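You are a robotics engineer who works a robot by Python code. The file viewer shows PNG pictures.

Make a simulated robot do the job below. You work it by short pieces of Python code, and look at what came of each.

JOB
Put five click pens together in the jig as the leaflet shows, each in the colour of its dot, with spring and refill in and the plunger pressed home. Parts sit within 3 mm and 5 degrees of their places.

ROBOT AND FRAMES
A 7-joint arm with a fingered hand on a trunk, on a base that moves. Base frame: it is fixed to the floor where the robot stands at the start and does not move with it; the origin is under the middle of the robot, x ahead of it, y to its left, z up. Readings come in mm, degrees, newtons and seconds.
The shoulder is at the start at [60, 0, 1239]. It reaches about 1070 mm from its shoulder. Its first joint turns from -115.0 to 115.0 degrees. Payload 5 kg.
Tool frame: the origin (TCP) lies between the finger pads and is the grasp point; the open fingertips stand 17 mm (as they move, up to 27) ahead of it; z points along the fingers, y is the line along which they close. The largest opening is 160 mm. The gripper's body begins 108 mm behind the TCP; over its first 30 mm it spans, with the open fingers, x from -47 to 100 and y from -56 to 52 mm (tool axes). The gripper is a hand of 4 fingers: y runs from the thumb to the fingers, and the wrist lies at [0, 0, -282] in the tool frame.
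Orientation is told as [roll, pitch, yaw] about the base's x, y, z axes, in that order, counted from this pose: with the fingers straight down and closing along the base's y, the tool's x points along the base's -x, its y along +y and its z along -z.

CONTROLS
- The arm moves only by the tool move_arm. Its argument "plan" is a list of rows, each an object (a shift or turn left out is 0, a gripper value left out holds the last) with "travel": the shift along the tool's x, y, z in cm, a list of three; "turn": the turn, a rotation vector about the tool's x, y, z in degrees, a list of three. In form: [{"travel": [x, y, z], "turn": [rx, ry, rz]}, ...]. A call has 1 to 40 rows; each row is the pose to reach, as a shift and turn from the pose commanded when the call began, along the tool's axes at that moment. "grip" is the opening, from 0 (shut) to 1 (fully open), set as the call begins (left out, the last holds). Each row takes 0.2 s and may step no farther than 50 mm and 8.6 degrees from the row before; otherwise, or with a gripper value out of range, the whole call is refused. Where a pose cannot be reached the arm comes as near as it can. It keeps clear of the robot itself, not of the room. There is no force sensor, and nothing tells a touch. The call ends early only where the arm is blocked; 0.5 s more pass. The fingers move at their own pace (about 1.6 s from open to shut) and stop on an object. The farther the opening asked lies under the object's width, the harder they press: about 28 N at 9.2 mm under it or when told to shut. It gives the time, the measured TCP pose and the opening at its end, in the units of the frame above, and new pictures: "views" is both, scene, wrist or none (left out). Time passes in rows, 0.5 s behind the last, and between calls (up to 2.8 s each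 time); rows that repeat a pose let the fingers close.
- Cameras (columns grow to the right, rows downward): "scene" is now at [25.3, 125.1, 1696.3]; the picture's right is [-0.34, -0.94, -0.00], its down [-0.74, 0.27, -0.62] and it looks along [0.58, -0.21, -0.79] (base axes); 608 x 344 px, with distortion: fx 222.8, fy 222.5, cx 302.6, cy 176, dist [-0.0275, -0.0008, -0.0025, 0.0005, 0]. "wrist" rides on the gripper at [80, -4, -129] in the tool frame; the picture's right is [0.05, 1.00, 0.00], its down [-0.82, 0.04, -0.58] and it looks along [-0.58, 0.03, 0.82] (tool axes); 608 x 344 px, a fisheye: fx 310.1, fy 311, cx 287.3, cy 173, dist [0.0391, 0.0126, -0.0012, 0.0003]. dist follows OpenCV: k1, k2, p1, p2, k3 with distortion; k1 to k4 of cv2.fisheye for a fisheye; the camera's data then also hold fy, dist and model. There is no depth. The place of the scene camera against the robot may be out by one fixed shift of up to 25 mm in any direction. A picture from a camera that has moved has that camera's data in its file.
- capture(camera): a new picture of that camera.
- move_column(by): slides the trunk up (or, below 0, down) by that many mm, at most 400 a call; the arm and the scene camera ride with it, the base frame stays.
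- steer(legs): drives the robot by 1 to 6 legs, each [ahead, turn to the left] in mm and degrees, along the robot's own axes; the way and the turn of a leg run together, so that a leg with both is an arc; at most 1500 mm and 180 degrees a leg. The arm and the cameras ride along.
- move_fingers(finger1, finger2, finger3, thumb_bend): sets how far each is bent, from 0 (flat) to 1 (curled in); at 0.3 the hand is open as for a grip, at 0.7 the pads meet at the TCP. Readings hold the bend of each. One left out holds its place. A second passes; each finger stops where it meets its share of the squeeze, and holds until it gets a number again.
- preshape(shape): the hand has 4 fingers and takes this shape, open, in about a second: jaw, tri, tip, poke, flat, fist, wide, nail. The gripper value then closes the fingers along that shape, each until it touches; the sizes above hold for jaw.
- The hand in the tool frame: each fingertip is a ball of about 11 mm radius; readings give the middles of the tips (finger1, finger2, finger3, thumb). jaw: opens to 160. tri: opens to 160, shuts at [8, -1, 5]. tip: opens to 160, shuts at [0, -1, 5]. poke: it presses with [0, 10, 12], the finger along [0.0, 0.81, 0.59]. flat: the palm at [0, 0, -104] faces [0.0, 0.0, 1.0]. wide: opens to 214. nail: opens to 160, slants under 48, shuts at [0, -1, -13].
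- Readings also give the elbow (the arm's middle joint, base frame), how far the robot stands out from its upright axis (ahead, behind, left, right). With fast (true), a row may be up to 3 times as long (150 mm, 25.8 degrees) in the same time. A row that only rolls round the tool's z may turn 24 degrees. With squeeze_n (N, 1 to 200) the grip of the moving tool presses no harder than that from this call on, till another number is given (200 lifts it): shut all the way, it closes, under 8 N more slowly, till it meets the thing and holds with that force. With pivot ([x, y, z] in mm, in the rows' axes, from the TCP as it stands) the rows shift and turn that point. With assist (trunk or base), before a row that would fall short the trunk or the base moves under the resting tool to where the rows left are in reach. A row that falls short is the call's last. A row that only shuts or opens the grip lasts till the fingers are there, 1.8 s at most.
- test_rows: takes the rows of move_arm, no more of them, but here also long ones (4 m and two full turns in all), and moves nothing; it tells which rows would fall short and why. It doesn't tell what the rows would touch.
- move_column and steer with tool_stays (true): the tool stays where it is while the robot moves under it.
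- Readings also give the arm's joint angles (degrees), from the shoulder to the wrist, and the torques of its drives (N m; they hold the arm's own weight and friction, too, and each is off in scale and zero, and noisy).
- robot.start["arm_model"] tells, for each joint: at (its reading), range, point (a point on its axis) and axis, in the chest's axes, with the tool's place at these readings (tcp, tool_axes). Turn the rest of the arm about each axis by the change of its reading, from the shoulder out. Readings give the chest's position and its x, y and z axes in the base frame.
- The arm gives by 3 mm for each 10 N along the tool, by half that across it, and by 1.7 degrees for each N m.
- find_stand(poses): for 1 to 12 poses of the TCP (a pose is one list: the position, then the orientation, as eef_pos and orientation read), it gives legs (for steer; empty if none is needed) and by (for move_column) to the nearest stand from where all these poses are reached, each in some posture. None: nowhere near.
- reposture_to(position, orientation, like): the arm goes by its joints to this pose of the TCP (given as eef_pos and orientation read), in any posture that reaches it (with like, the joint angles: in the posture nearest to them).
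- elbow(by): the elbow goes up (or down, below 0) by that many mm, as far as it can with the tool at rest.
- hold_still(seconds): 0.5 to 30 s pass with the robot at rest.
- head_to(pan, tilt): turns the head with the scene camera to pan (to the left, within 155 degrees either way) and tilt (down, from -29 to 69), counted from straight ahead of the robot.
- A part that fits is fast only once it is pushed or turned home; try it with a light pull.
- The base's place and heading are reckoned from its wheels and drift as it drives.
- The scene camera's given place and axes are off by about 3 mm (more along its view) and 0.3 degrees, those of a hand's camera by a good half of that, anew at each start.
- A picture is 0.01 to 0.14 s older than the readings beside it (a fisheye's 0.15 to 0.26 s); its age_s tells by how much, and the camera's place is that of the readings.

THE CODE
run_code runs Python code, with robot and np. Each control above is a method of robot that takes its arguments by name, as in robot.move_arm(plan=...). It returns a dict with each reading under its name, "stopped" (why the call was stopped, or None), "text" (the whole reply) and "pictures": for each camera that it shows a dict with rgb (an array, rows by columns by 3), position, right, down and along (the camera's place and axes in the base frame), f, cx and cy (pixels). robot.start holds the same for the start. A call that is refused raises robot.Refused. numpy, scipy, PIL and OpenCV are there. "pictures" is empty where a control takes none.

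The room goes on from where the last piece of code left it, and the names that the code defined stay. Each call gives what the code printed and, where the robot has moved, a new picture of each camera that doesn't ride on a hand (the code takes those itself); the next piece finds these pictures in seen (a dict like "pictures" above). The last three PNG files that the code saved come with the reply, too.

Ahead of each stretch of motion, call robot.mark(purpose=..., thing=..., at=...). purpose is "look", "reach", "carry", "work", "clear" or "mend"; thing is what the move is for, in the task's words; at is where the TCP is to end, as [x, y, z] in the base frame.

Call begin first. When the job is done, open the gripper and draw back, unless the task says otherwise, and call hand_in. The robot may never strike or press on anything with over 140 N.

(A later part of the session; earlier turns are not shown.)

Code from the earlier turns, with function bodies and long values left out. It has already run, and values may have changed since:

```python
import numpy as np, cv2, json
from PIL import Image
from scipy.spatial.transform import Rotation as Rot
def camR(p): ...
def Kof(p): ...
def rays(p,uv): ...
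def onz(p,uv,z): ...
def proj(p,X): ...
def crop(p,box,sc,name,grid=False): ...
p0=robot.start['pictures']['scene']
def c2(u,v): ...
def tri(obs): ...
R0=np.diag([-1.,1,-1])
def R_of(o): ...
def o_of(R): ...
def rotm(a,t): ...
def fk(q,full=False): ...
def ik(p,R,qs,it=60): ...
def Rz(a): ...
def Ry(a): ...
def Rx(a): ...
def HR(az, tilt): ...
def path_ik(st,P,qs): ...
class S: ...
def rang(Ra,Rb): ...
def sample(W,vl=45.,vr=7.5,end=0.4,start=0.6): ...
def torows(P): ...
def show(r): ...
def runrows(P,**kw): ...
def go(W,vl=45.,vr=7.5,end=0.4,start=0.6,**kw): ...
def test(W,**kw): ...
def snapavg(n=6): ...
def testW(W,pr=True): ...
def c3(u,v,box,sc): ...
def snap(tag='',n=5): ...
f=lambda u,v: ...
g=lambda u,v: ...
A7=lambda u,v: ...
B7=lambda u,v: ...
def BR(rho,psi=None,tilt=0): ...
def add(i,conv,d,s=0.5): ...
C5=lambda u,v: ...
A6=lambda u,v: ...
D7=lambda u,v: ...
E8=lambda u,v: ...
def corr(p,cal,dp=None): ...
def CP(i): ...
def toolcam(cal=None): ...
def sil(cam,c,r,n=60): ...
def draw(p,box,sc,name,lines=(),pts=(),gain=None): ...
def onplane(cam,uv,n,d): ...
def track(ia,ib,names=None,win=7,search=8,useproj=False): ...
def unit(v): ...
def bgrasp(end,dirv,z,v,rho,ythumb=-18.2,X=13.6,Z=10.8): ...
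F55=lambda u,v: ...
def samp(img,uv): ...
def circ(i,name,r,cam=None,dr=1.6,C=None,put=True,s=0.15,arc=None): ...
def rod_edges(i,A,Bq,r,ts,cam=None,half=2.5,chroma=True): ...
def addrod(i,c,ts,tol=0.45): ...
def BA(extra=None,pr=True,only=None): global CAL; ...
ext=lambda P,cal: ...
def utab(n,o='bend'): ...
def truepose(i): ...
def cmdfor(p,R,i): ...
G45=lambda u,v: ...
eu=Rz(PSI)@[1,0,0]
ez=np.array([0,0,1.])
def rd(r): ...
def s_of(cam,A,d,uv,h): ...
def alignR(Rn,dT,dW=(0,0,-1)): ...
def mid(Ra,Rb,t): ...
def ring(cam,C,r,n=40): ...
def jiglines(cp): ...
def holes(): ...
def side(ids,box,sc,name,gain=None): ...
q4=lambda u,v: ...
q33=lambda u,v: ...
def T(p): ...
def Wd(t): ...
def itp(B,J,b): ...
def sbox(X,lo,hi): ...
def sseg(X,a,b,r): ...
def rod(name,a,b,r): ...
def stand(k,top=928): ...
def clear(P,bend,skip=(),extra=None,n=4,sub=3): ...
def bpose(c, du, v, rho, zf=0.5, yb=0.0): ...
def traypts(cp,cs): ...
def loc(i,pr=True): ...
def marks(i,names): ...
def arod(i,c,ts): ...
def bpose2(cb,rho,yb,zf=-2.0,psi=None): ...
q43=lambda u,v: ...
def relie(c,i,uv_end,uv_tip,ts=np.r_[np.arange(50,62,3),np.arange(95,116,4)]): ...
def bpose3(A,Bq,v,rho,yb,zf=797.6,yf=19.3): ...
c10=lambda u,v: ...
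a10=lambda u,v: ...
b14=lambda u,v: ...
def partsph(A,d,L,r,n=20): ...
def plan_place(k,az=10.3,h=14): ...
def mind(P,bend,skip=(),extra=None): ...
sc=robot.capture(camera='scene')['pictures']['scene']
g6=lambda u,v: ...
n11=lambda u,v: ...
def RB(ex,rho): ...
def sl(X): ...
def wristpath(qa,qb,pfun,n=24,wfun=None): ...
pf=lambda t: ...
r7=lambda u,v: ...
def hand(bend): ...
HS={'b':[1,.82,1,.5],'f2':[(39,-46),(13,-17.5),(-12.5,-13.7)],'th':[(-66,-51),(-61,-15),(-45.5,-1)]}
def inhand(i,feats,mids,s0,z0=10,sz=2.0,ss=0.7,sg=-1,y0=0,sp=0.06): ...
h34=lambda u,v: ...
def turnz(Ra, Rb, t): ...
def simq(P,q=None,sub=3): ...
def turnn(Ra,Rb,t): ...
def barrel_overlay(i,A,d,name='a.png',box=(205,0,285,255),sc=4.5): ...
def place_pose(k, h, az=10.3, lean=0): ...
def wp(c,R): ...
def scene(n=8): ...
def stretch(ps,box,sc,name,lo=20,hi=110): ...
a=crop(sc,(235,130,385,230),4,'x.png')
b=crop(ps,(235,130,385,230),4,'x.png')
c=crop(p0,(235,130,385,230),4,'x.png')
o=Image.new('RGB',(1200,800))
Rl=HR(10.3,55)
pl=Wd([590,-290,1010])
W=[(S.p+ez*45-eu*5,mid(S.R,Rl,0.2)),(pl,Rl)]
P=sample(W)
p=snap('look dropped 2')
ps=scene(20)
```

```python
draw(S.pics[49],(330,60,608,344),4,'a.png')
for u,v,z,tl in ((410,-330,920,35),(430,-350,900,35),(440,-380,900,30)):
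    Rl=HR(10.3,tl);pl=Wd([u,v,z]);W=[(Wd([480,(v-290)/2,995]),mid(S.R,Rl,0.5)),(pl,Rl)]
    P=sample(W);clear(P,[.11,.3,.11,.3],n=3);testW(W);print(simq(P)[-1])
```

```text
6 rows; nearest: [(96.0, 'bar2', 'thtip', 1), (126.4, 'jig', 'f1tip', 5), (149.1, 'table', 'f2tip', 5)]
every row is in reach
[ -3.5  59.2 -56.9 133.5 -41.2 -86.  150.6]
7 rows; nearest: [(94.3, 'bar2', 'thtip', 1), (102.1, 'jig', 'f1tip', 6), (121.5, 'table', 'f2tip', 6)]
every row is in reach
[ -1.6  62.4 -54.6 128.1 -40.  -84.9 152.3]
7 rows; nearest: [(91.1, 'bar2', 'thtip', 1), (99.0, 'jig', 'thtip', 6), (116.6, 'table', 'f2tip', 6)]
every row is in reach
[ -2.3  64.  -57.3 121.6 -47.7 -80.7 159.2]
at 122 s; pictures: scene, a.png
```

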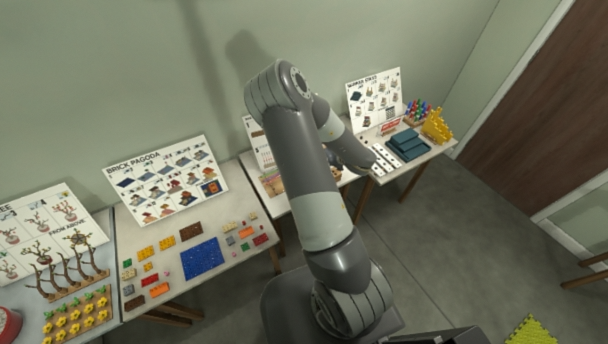

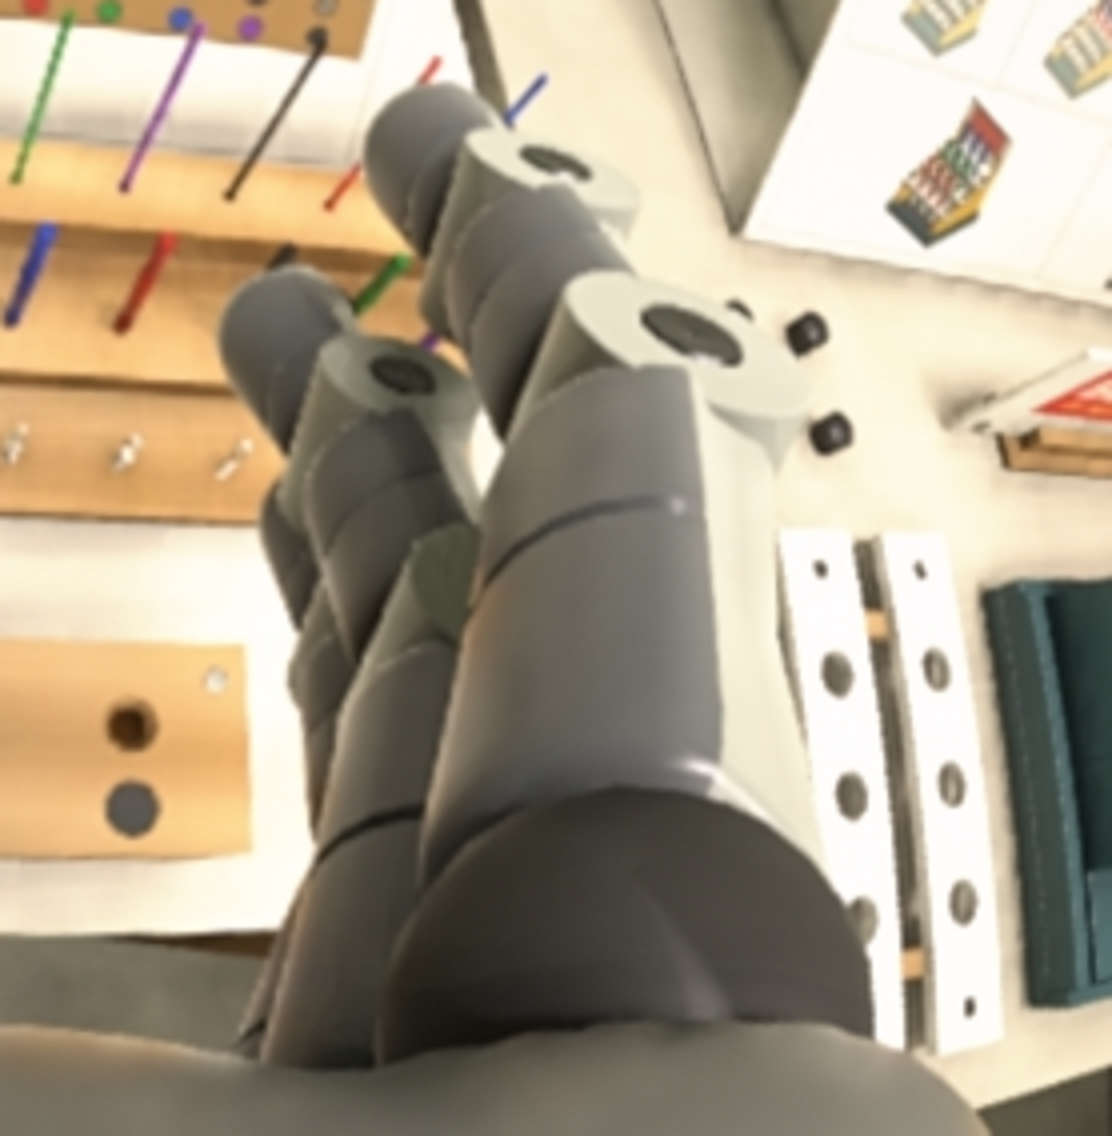

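```python
Rl=HR(10.3,35);pl=Wd([420,-350,905]);W=[(Wd([485,-320,990]),mid(S.R,Rl,0.5)),(pl,Rl)]
robot.mark(purpose='mend',thing='black barrel',at=[float(x) for x in pl])
rd(go(W));rd(robot.hold_still(seconds=0.5))
p=snap('look floor');draw(p,(0,0,608,344),2,'w.png',gain=0.7)
ps=scene(20);stretch(ps,(250,150,430,300),6.5,'s.png',20,200)
```

```text
t 123.8 stop None pos [475.2, -269.9, 903.6] ori [-0.2, 35.0, -169.7] w 160.3 q [-1.1, 61.5, -55.3, 129.0, -41.2, -85.4, 152.1] chest 1238.6
   err [-0.6 -0.6 -1.4] [0.2 0.  0.1]
t 123.8 stop None pos [475.2, -269.9, 903.6] ori [-0.2, 35.0, -169.7] w 160.3 q [-1.1, 61.5, -55.3, 129.0, -41.2, -85.4, 152.1] chest 1238.6
   err [-0.6 -0.6 -1.4] [0.2 0.  0.1]
   tips [[30.6, 116.5, -6.9], [-0.1, 89.5, 7.1], [-30.7, 120.9, -10.6], [0.2, -91.5, 5.0]] [0.08, 0.3, 0.04, 0.3] tq [0.7, -18.75, -9.31, -2.82, 0.71, -0.44, 0.01]
t 124.3 stop None pos [475.0, -270.4, 903.2] ori [-0.2, 35.0, -169.7] w 160.3 q [-1.1, 61.5, -55.3, 129.0, -41.1, -85.3, 152.1] chest 1238.6
   err [-0.8 -1.1 -1.8] [0.2 0.  0.1]
   tips [[30.6, 122.4, -12.4], [-0.1, 89.5, 7.1], [-30.7, 120.9, -10.6], [0.2, -91.5, 5.0]] [0.03, 0.3, 0.04, 0.3] tq [0.16, -19.46, -9.43, -1.8, 0.74, -0.53, 0.09]
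pic 50 look floor
at 124 s; pictures: scene, w.png, s.png
```

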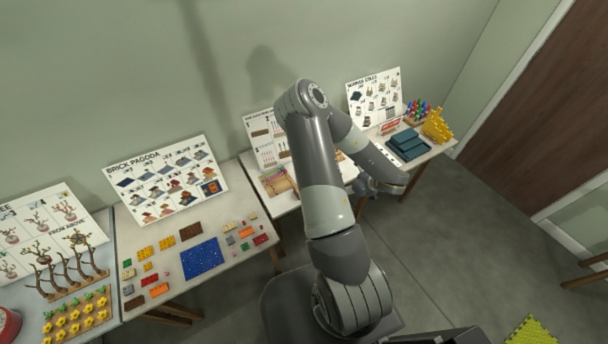

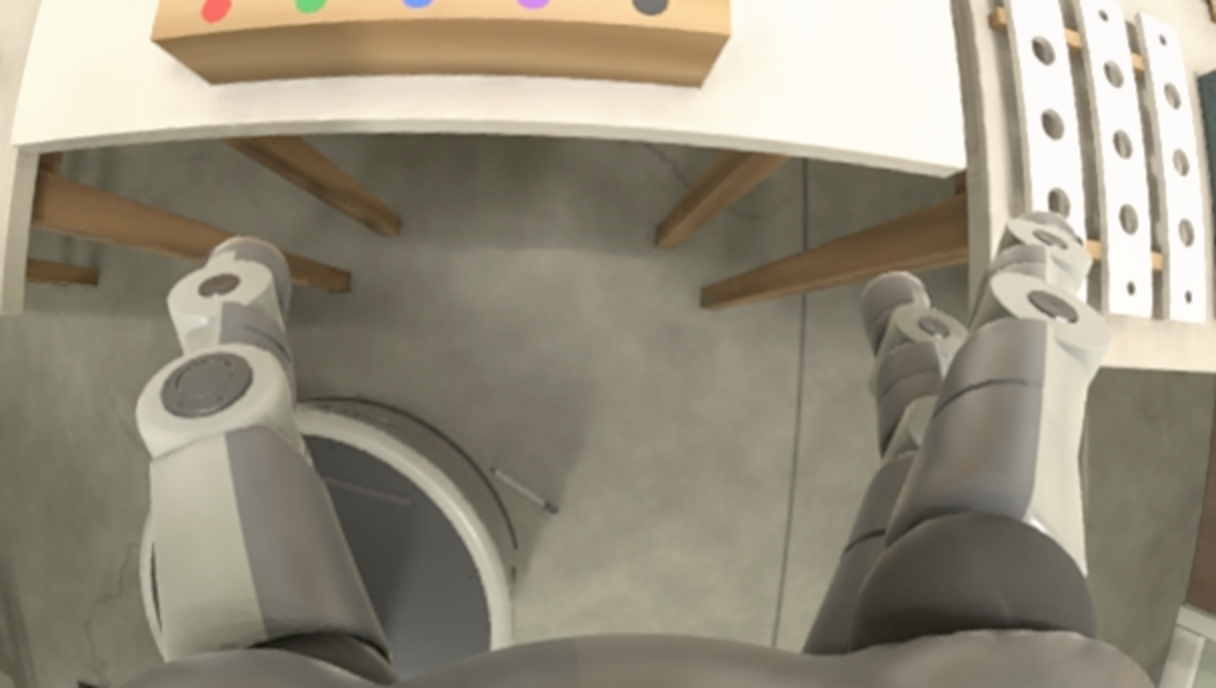

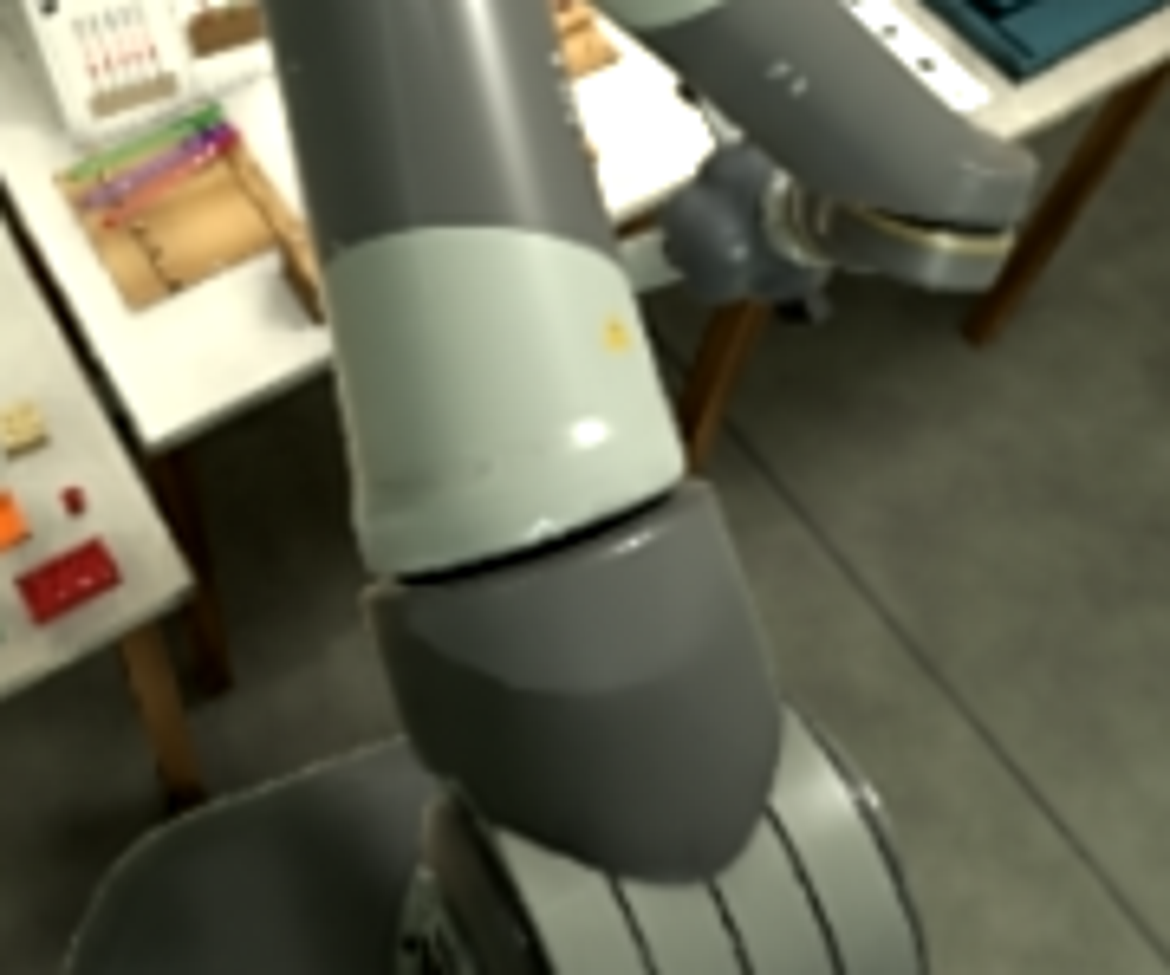

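```python
cp=CP(50);print(cp['position'])
draw(cp,(225,205,305,300),11,'a.png',gain=0.7)
print('barrel',onz(cp,[(245.5,234),(278,255)],4.5))
for nm,uv in (('legFR',(329,122)),('legN',(351,151)),('legFL',(199,115)),('legL',(174,144))): print(nm,onz(cp,[uv],0),T(onz(cp,[uv],0)))
rim=[(150,200),(175,199),(200,206),(225,222),(245,245),(255,268),(257,290)]
for z in (0,30,60,100): X=onz(cp,rim,z);print(z,np.hypot(X[:,0],X[:,1]))
rim2=[(155,202),(190,215),(220,238),(245,275),(256,310)]
for z in (200,250,280,300,330): X=onz(cp,rim2,z);print(z,np.hypot(X[:,0],X[:,1]))
print(S.last['text']);print(robot.start['text'])
```

```text
[ 464.9 -265.2 1057.8]
barrel [[ 227.  -199.8    4.5]
 [ 179.4 -325.4    4.5]]
legFR [[ 667.5 -395.5    0. ]] [[ 586.  -508.5    0. ]]
legN [[ 587.2 -492.8    0. ]] [[ 489.6 -589.9    0. ]]
legFL [[592.1  52.8   0. ]] [[592.  -53.9   0. ]]
legL [[474.  118.3   0. ]] [[487.5  31.6   0. ]]
0 [307.8 295.2 285.  278.1 278.2 281.  282.9]
30 [306.4 298.  290.8 285.4 284.8 285.3 284.2]
60 [305.7 301.1 296.6 292.6 291.5 290.  286. ]
100 [305.6 305.8 304.7 302.3 300.4 296.6 289.1]
200 [304.1 289.6 281.7 279.9 292.5]
250 [310.2 302.1 296.5 291.6 296.4]
280 [314.4 309.7 305.3 299.  299.6]
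300 [317.5 314.9 311.3 304.  302.1]
330 [322.6 322.8 320.1 311.7 306.4]
time: 124.3
eef_pos: [475.0, -270.4, 903.2]
orientation: [-0.2, 35.0, -169.7]
gripper_width: 160.3
shape: nail
bend: [0.03, 0.3, 0.04, 0.3]
fingertips: [[30.6, 122.4, -12.4], [-0.1, 89.5, 7.1], [-30.7, 120.9, -10.6], [0.2, -91.5, 5.0]]
joint angles: [-1.1, 61.5, -55.3, 129.0, -41.1, -85.3, 152.1]
joint torques: [0.16, -19.46, -9.43, -1.8, 0.74, -0.53, 0.09]
elbow: [410.3, -25.1, 1403.6]
trunk travel left (down, up): [-848.0, 142.0]
robot x, y, heading: [-0.4, -0.4, 0.1]
stands out: [531.0, 302.0, 345.0, 410.0]
chest position: [-0.6, 0.4, 1238.6]
chest axes: [[1.0, 0.0, -0.0001], [0.0, 1.0, 0.0], [0.0001, 0.0, 1.0]]
head pan, tilt: [-20.0, 51.7]
time: 0.0
eef_pos: [69.9, -607.5, 1080.1]
orientation: [0.0, -0.1, 0.0]
gripper_width: 159.9
shape: jaw
bend: [0.3, 0.3, 0.3, 0.3]
fingertips: [[29.2, 89.5, 6.9], [0.1, 89.7, 7.0], [-29.8, 90.5, 7.0], [0.7, -91.9, 4.7]]
joint angles: [75.5, 35.9, -19.5, 87.1, -6.1, 69.6, 152.5]
joint torques: [0.82, -24.61, -2.12, -10.5, 0.0, -0.09, 0.16]
elbow: [114.7, -251.9, 1530.2]
trunk travel left (down, up): [-848.0, 142.0]
robot x, y, heading: [-0.4, -0.4, 0.1]
stands out: [302.0, 302.0, 345.0, 716.0]
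chest position: [-0.6, -0.9, 1238.5]
chest axes: [[1.0, 0.0, 0.0], [0.0, 1.0, 0.0002], [0.0, -0.0002, 1.0]]
head pan, tilt: [-20.0, 51.7]
at 124 s; pictures: a.png
```

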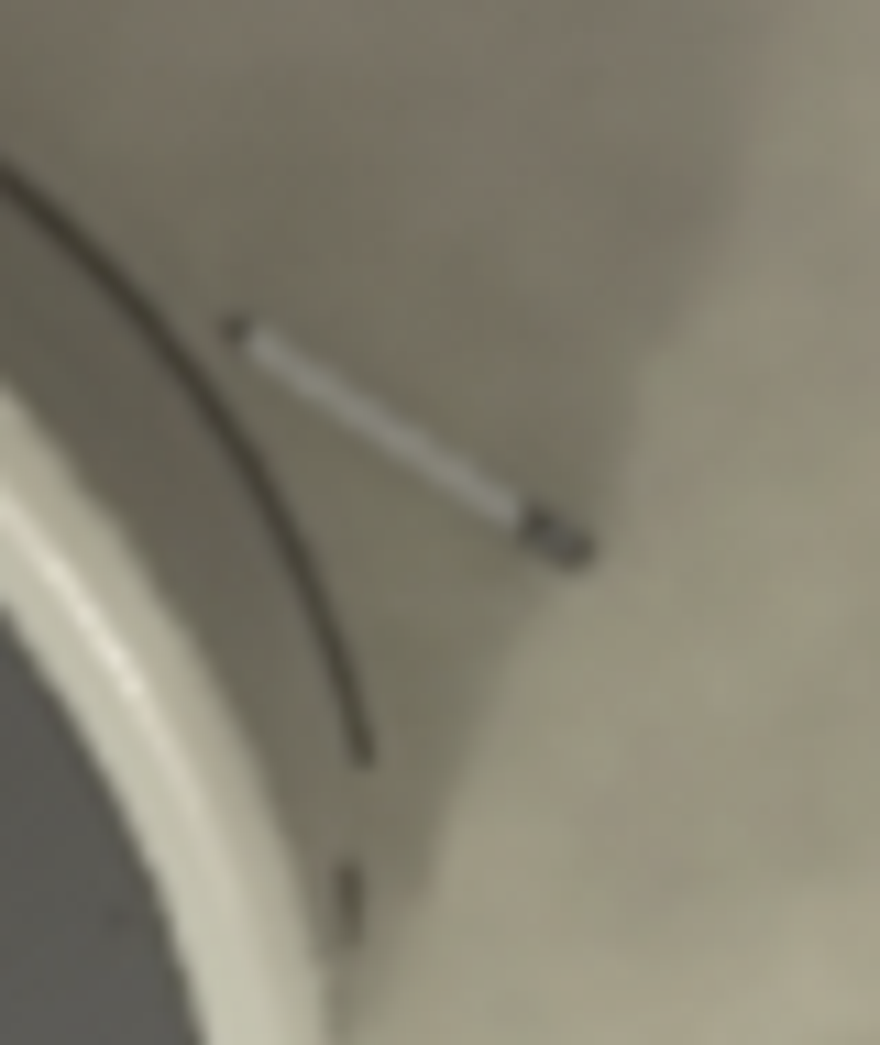

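```python
robot.mark(purpose='look',thing='floor behind the base',at=[float(x) for x in S.p])
r=robot.head_to(pan=-150,tilt=55);print(r['time'],r['stopped'])
ps=scene(6)
circ_=lambda c,r,z:np.array([[c[0]+r*np.cos(t),c[1]+r*np.sin(t),z] for t in np.linspace(np.pi/2,1.5*np.pi,40)])
draw(ps,(0,0,608,344),2,'s.png',lines=[(proj(ps,circ_((0,0),302,0)),'yellow'),(proj(ps,circ_((-270,0),302,0)),'red')])
```

```text
126.8 None
at 127 s; pictures: scene, s.png
```

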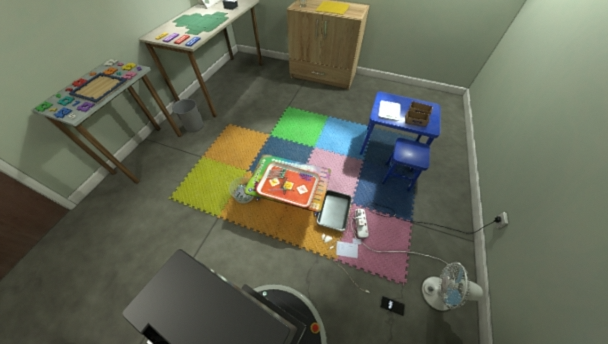

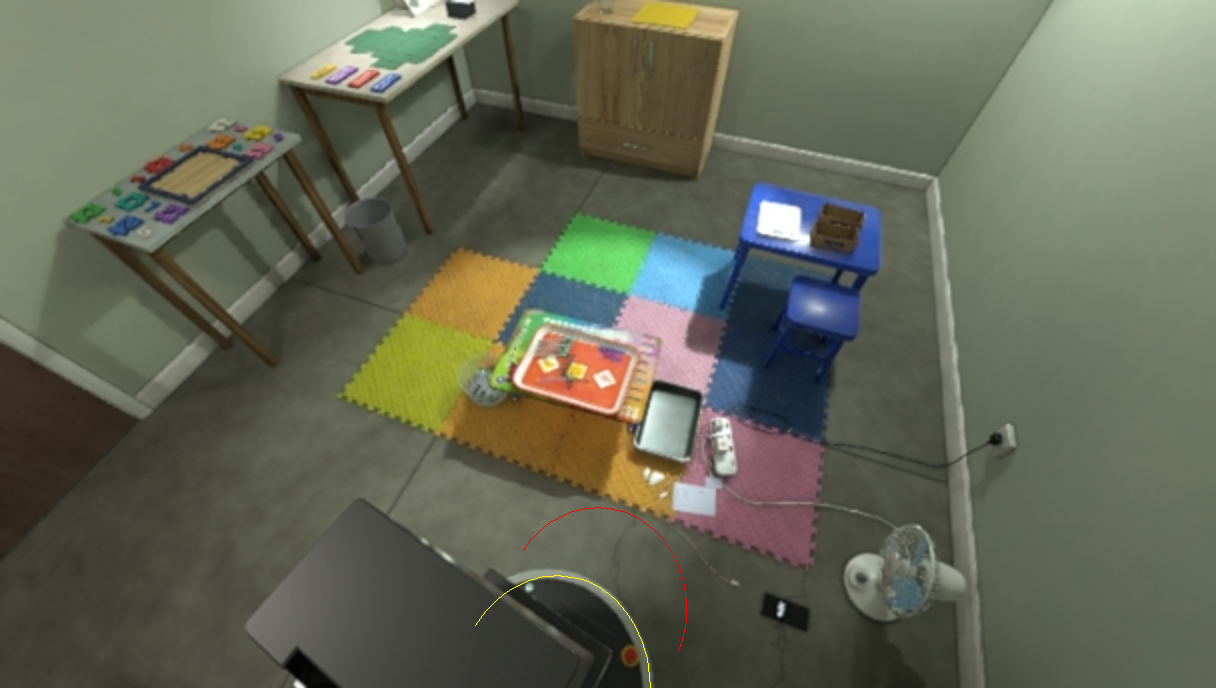

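```python
print(onz(ps,[(300,249),(335,259),(340,263),(368,292)],0))
robot.mark(purpose='mend',thing='black barrel',at=[203.,-262.,15.])
r=robot.head_to(pan=-25,tilt=60)
r=robot.steer(legs=[[-215,0]]);print(r['text'])
S.last=r;S.p=S.p+np.array([-215,0,0.])
p=snap('after backing');cp=CP(len(S.pics)-1)
draw(cp,(0,0,608,344),2,'w.png',gain=0.7,pts=[(proj(cp,[[227,-199.8,4.5],[179.4,-325.4,4.5],[667.5,-395.5,0],[587.2,-492.8,0],[592.1,52.8,0]]),'red')])
```

```text
[[-566.8 -159.2    0. ]
 [-631.9  102.1    0. ]
 [-624.2  146.1    0. ]
 [-543.2  394.1    0. ]]
time: 130.9
eef_pos: [256.7, -270.0, 902.2]
orientation: [-0.3, 35.0, -169.7]
gripper_width: 160.3
shape: nail
bend: [0.02, 0.3, 0.02, 0.3]
fingertips: [[29.7, 124.8, -15.1], [-0.1, 89.5, 7.1], [-29.2, 124.4, -14.7], [0.2, -91.5, 5.0]]
joint angles: [-1.1, 61.5, -55.3, 129.0, -41.1, -85.4, 152.1]
joint torques: [0.72, -19.85, -9.47, -3.04, 0.58, -0.4, 0.1]
elbow: [193.1, -27.0, 1402.4]
trunk travel left (down, up): [-847.0, 143.0]
robot x, y, heading: [-219.2, 1.1, -0.0]
stands out: [531.0, 302.0, 345.0, 414.0]
chest position: [-216.6, -1.1, 1238.3]
chest axes: [[1.0, -0.0002, -0.001], [0.0002, 1.0, 0.0001], [0.001, -0.0001, 1.0]]
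head pan, tilt: [-25.0, 59.9]
pic 51 after backing
at 131 s; pictures: scene, w.png
```

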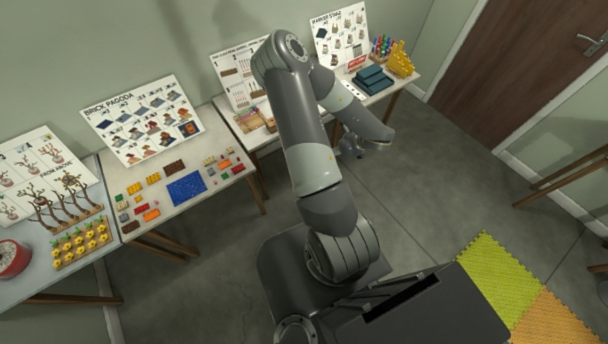

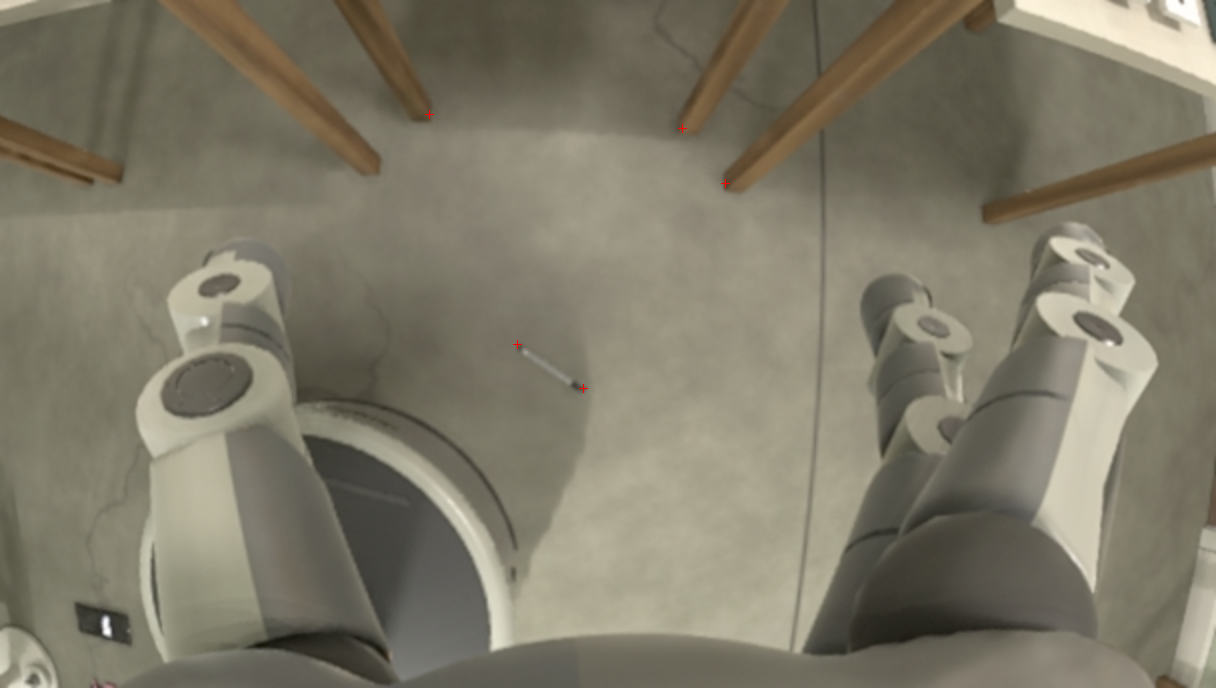

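```python
S.p=S.p+np.array([-2.,0.5,0])
cp=CP(51);Et,Ec=onz(cp,[(258.3,173.3),(291,194.5)],4.5);print(Et,Ec,np.linalg.norm(Et-Ec))
ex=unit((Ec-Et)*[1,1,0]);Rg=RB(ex,0);cg=Ec-ex*60
ch=np.array(S.last['chest position'])
for dz in (-400,-500,-600):
  for h in (8,120):
    q,e,sv=ik(cg+ez*h-ch-ez*dz,Rg,[28,95,0,50,0,35,155]);pp,RR,ax,pt=fk(q,True);print(dz,h,q,round(e,2),round(sv,3),'elbow',pt[3]+ch+ez*dz)
print(robot.find_stand(poses=[[*map(float,cg+ez*8),0.,0.,float(np.degrees(np.arctan2(ex[1],ex[0]))+180)]])['text'][:300])
```

```text
[ 222.2 -199.4    4.5] [ 176.8 -323.8    4.5] 132.4572404851865
-400 8 [ 28.2 109.1 -10.3  64.5  54.8  13.3 114.3] 0.0 0.176 elbow [ 151.  -174.1  675.2]
-400 120 [ 33.7  90.3  -3.4  87.3  54.4   4.8 109.6] 0.0 0.179 elbow [ 163.9 -217.1  796.6]
-500 8 [ 33.4  92.2  -3.7  85.3  54.5   5.2 109.8] 0.0 0.178 elbow [ 163.6 -214.9  684.3]
-500 120 [ 33.1  75.6  -4.  101.7  53.8   5.4 109.5] 0.0 0.183 elbow [ 164.  -213.3  796.1]
-600 8 [ 33.5  77.4  -3.6 100.2  53.9   5.  109.4] 0.0 0.182 elbow [ 164.2 -215.8  684.4]
-600 120 [ 27.5  61.6 -10.  112.3  51.   12.6 110.9] 0.0 0.198 elbow [ 158.6 -172.9  787.8]
legs: []
by: -500.0
at 131 s; pictures: scene
```

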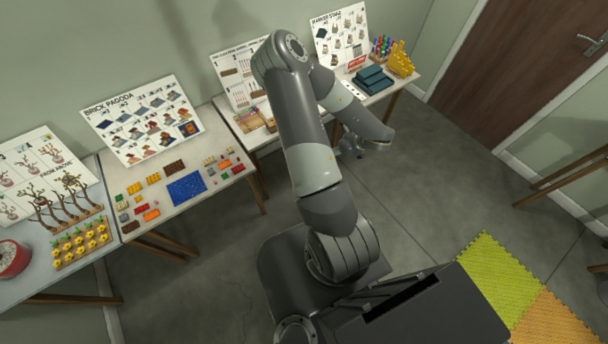

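```python
r=robot.move_column(by=-400);S.p=S.p+ez*(r['chest position'][2]-S.last['chest position'][2]);rd(r)
ph=cg+ez*100
W=[(ph,Rg),(cg+ez*5,Rg)];print(testW(W,pr=False)['text'][:600])
c0=S.p.copy();R0_=S.R.copy()
W=[(c0*(1-t)+ph*t,turnn(R0_,Rg,t)) for t in (0.25,0.5,0.75,1.0)]
P=sample(W);print(len(P));print(simq(P)[::2]);testW(W+[(cg+ez*5,Rg)])
```

```text
t 136.4 stop None pos [255.8, -271.7, 504.5] ori [-0.2, 35.0, -169.7] w 160.3 q [-1.2, 61.3, -55.4, 129.1, -41.3, -85.2, 152.2] chest 839.4
   err [-3.  -2.9 -1.6] [0.2 0.  0.1]
   tips [[29.7, 124.8, -15.1], [-0.1, 89.5, 7.1], [-29.2, 124.4, -14.7], [0.2, -91.5, 5.0]] [0.02, 0.3, 0.02, 0.3] tq [1.24, -19.11, -8.28, -3.56, 0.85, -0.43, 0.0]
would fall short: row 2 (row 2: the arm would meet the robot's body; short by 11.0 mm and 0.0 degrees; the last pose is in reach with the trunk moved by -50.0 mm; with assist the robot looks for a place from which the rows are in reach)
fingertips at the last pose, as now bent (base frame): [[67.0, -254.0, 22.0], [110.0, -238.0, 0.0], [88.0, -198.0, 22.0], [281.0, -300.0, 2.0]]
18
[[ -2.5  62.6 -53.9 130.1 -38.5 -81.4 153.9]
 [ -5.9  66.3 -49.3 130.8 -31.6 -70.3 159.5]
 [ -8.1  70.1 -44.4 128.5 -27.8 -58.1 167.5]
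 [ -7.2  73.1 -39.  123.6 -28.8 -45.6 177.2]
 [ -2.5  75.3 -32.5 116.9 -33.6 -33.3 187.4]
 [  6.1  77.5 -24.2 109.2 -40.7 -21.2 196.7]
 [ 17.6  80.7 -14.3 101.1 -47.1 -10.1 202.9]
 [ 29.3  85.9  -5.1  93.  -49.3  -1.8 205.2]
 [ 38.1  91.7   1.6  85.7 -48.8   3.7 205.5]]
would fall short: row 5 (row 5: the arm would meet the robot's body; short by 10.0 mm and 0.0 degrees; the last pose is in reach with the trunk moved by -50.0 mm; with assist the robot looks for a place from which the rows are in reach)
at 136 s; pictures: scene
```

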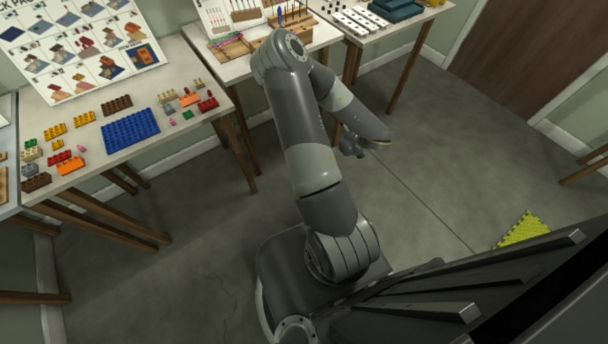

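```python
r=robot.move_column(by=-100);S.p=S.p+ez*(r['chest position'][2]-S.last['chest position'][2]);rd(r)
ori=lambda R:[float(x) for x in Rot.from_matrix(R@R0.T).as_euler('xyz',degrees=True)]
print(np.abs(R_of(ori(Rg))-Rg).max())
ph=cg*[1,1,0]+ez*75
q,e,sv=ik(ph-np.array(r['chest position']),Rg,[33,78,0,100,0,3,160]);print(q,e)
r=robot.reposture_to(position=[float(x) for x in ph],orientation=ori(Rg),like=[float(x) for x in q])
S.p,S.R=ph.copy(),Rg.copy();rd(r)
testW([(cg*[1,1,0]-ez*2,Rg)])
p=snap('over floor barrel');cp=CP(len(S.pics)-1)
draw(cp,(0,0,608,344),2,'w.png',gain=0.7,pts=[(proj(cp,[Et,Ec]),'red')])
```

```text
t 138.2 stop None pos [255.1, -270.4, 403.8] ori [-0.2, 35.0, -169.7] w 160.3 q [-1.1, 61.5, -55.2, 129.0, -41.1, -85.2, 152.0] chest 739.3
   err [-3.7 -1.6 -2.2] [0.2 0.  0.1]
   tips [[29.7, 124.8, -15.1], [-0.1, 89.5, 7.1], [-29.2, 124.4, -14.7], [0.2, -91.5, 5.0]] [0.02, 0.3, 0.02, 0.3] tq [1.66, -18.85, -7.9, -3.34, 0.75, -0.51, 0.0]
1.1102230246251565e-16
[ 33.3  83.   -3.4  94.6  54.6   4.8 109.4] 1.317067976367057e-13
t 142.7 stop None pos [198.4, -266.7, 73.8] ori [-0.1, 0.3, 69.8] w 160.3 q [33.2, 83.6, -3.4, 94.3, 57.3, 4.3, 107.2] chest 742.1
   err [ 1.   0.8 -1.2] [-0.3  0.  -0.1]
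   tips [[29.7, 124.8, -15.1], [-0.1, 89.5, 7.1], [-29.2, 124.4, -14.7], [0.5, -91.8, 3.8]] [0.02, 0.3, 0.02, 0.3] tq [1.09, -24.73, -0.33, -1.64, -0.11, -0.22, 0.14]
every row is in reach
pic 52 over floor barrel
at 143 s; pictures: scene, w.png
```

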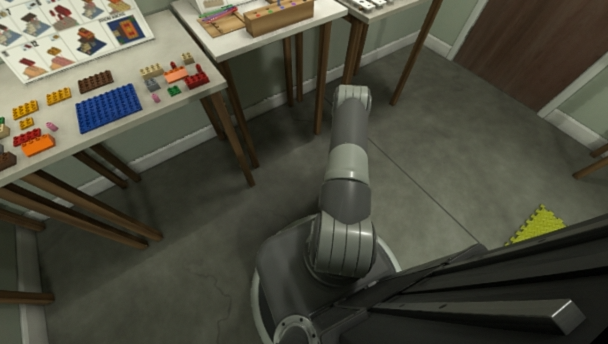

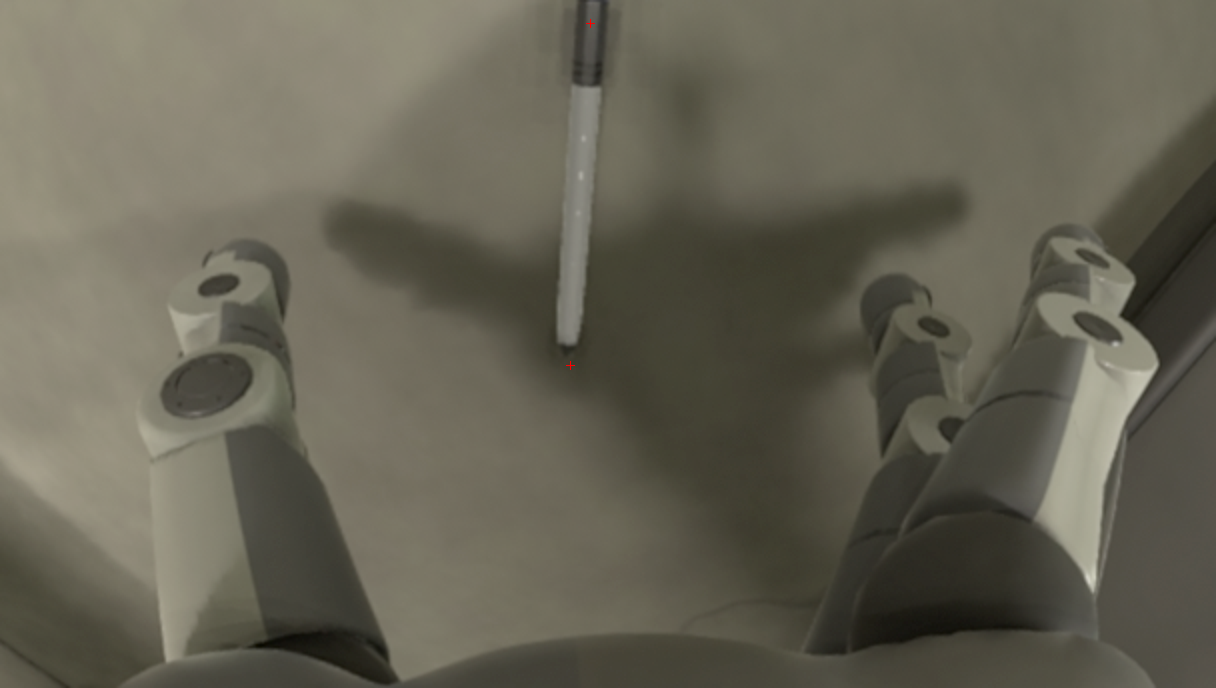

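```python
rd(robot.hold_still(seconds=0.5))
p=snap('over floor barrel rest');i=len(S.pics)-1;cp=CP(i)
Et=onz(cp,[(283.5,178.5)],4.3)[0];Eb=onz(cp,[(293.3,41.0)],4.5)[0];print(Et,Eb,np.linalg.norm(Et-Eb))
dW=unit(Et-Eb);Ec=Eb-dW*27.2
e=rod_edges(i,Ec,Et,4.3,np.arange(32,112,6),chroma=False);print(e[:,:3].T)
pt,Rt=truepose(i);barrel_overlay(i,Rt.T@(Ec-pt),Rt.T@dW,box=(255,0,325,200),sc=6)
```

```text
t 143.2 stop None pos [198.1, -266.7, 73.8] ori [-0.1, 0.3, 69.9] w 160.3 q [33.3, 83.5, -3.3, 94.4, 57.2, 4.2, 107.2] chest 741.8
   err [ 0.7  0.8 -1.2] [-0.3  0.  -0.1]
   tips [[29.7, 124.8, -15.1], [-0.1, 89.5, 7.1], [-29.2, 124.4, -14.7], [0.5, -91.8, 3.8]] [0.02, 0.3, 0.02, 0.3] tq [0.25, -25.22, -0.75, -2.8, -0.1, -0.12, 0.12]
pic 53 over floor barrel rest
[ 221.9 -203.6    4.3] [ 183.2 -305.6    4.5] 109.1186901298716
[[ 32.   38.   44.   50.   56.   62.   68.   74.   80.   86.   92.   98.  104.  110. ]
 [ -0.1   0.2  -0.2  -0.1  -0.1  -0.2   0.1  -0.1  -0.1  -0.1  -0.   -0.2  -0.   -0.2]
 [  4.8   4.8   4.9   4.6   4.9   4.8   4.9   4.6   4.9   4.6   4.9   4.9   4.9   4.7]]
at 143 s; pictures: scene, a.png
```

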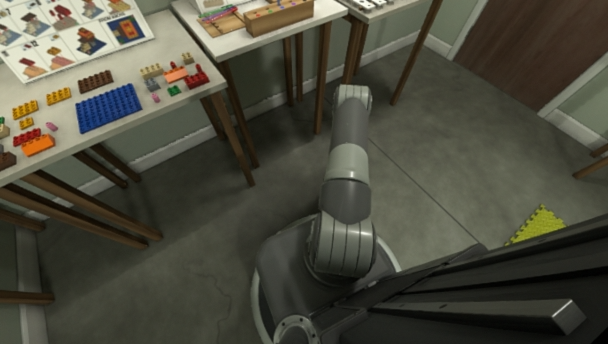

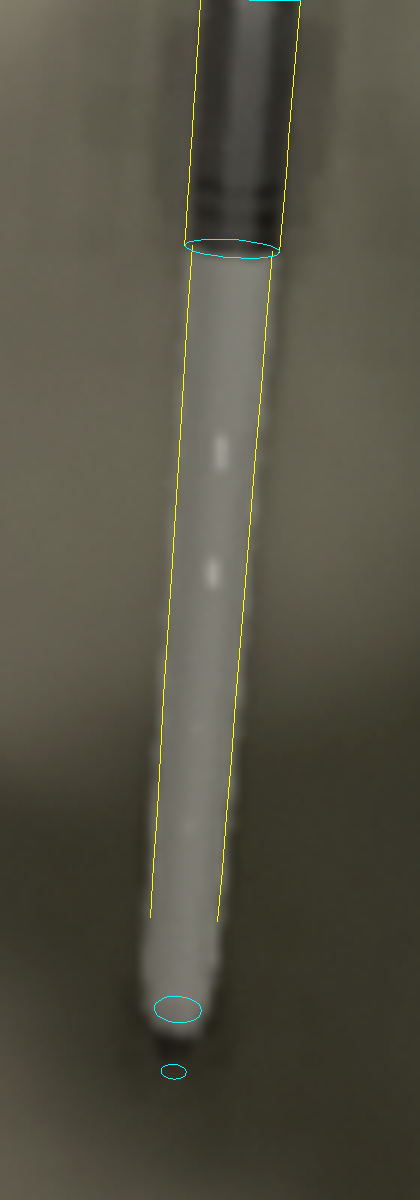

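```python
ex=unit(-dW*[1,1,0]);Rg=RB(ex,0);cg=Ec+dW*62
robot.mark(purpose='mend',thing='black barrel',at=[float(cg[0]),float(cg[1]),2.])
pg,Rc=cmdfor(cg*[1,1,0]+Rg@[0,1,0]+ez*20,Rg,53)
P=sample([(pg,Rc)],vl=9,end=0.4);print(len(P))
rd(runrows(P,grip=0.125));rd(robot.hold_still(seconds=0.5))
p=snap('nail over floor');i=len(S.pics)-1
draw(p,(130,0,470,344),3.3,'w.png',gain=0.6)
```

```text
8
t 145.3 stop None pos [196.5, -273.8, 20.4] ori [0.0, -0.3, 69.4] w 43.9 q [33.1, 92.0, -4.9, 84.9, 57.2, 7.0, 107.1] chest 741.9
   err [ 1.8 -0.7  0.9] [ 0.  -0.1  0.1]
t 145.3 stop None pos [196.5, -273.8, 20.4] ori [0.0, -0.3, 69.4] w 43.9 q [33.1, 92.0, -4.9, 84.9, 57.2, 7.0, 107.1] chest 741.9
   err [ 1.8 -0.7  0.9] [ 0.  -0.1  0.1]
   tips [[29.7, 124.8, -15.1], [0.0, 24.4, -11.8], [-29.2, 124.4, -14.7], [0.0, -42.3, -2.9]] [0.02, 0.69, 0.02, 0.45] tq [0.87, -26.04, -2.09, -2.26, -0.07, -0.06, 0.07]
t 145.8 stop None pos [196.5, -273.7, 20.5] ori [0.0, -0.3, 69.4] w 25.7 q [33.2, 92.0, -4.8, 85.0, 57.2, 6.9, 107.1] chest 741.8
   err [ 1.8 -0.6  1. ] [ 0.  -0.1  0.1]
   tips [[29.7, 124.8, -15.1], [0.2, 21.3, -11.1], [-29.2, 124.4, -14.7], [0.0, -28.7, -13.8]] [0.02, 0.7, 0.02, 0.51] tq [-0.01, -24.72, -1.77, -2.56, -0.04, -0.1, 0.15]
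pic 54 nail over floor
at 146 s; pictures: scene, w.png
```

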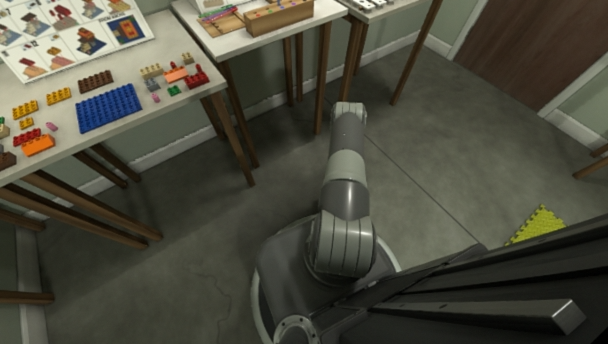

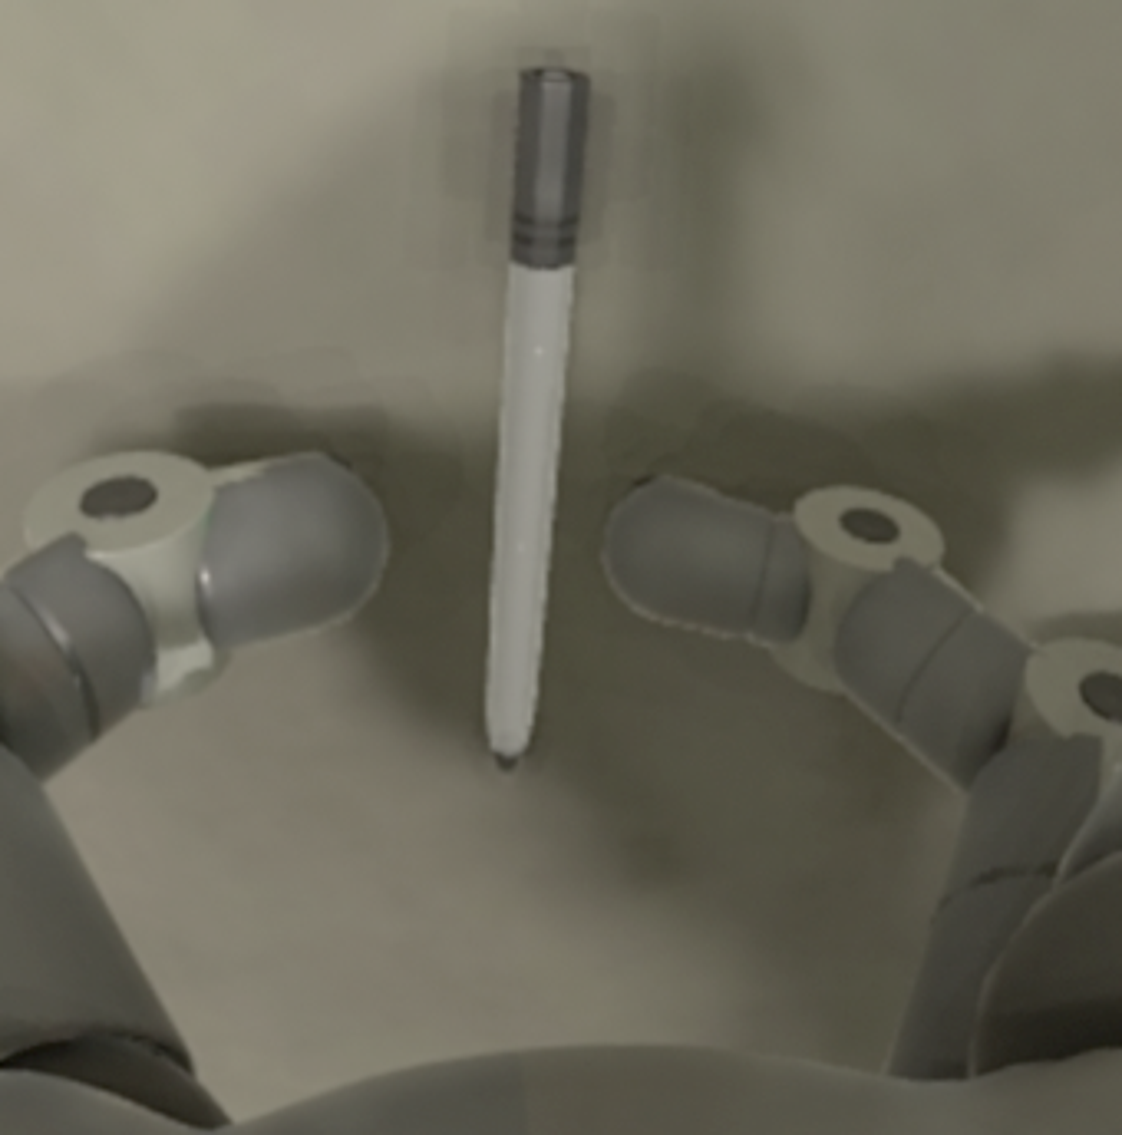

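```python
cp=CP(54);pt,Rt=truepose(54)
e=rod_edges(54,Ec,Et,4.5,np.arange(32,112,6),chroma=False);print(e[:,:3].T)
Xs=onz(cp,e[:,3:5],4.5);Xt=(Xs-pt)@Rt;print(Xt[[0,5,-1]],pt)
k=np.polyfit(Xt[:,0],Xt[:,1],1);print(k*100)
pg=S.p+S.R@[0,k[1]+1.0,0]-ez*(pt[2]-5.5)
rd(go([(pg,S.R)],vl=7,end=0.4,start=0.8))
p=snap('nail low');i=len(S.pics)-1
draw(p,(130,0,470,344),3.3,'w.png',gain=0.6)
```

```text
[[ 32.   38.   44.   50.   56.   62.   68.   74.   80.   86.   92.   98.  104.  110. ]
 [  0.2   0.1   0.2   0.2   0.1   0.2   0.2   0.1   0.3   0.    0.1   0.1   0.3   0.1]
 [  4.8   4.8   4.7   4.9   4.8   4.7   5.    4.8   4.8   4.8   5.    4.8   4.7   4.7]]
[[ 29.5  -0.2  15.4]
 [ -0.5  -0.3  15.6]
 [-48.4  -0.5  16. ]] [ 194.9 -273.5   20.1]
[  0.3 -35.6]
t 146.9 stop None pos [193.9, -273.2, 5.8] ori [0.0, -0.3, 69.4] w 20.0 q [32.9, 94.2, -5.2, 82.6, 57.3, 7.4, 107.2] chest 741.9
   err [-0.2 -0.3  1. ] [ 0.  -0.1  0.1]
t 146.9 stop None pos [193.9, -273.2, 5.8] ori [0.0, -0.3, 69.4] w 20.0 q [32.9, 94.2, -5.2, 82.6, 57.3, 7.4, 107.2] chest 741.9
   err [-0.2 -0.3  1. ] [ 0.  -0.1  0.1]
   tips [[30.3, 122.1, -12.8], [0.3, 20.1, -12.1], [-30.4, 124.7, -14.5], [0.0, -23.4, -13.9]] [0.02, 0.71, 0.02, 0.55] tq [0.84, -25.04, -0.6, -2.73, -0.04, -0.04, 0.1]
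pic 55 nail low
at 147 s; pictures: scene, w.png
```

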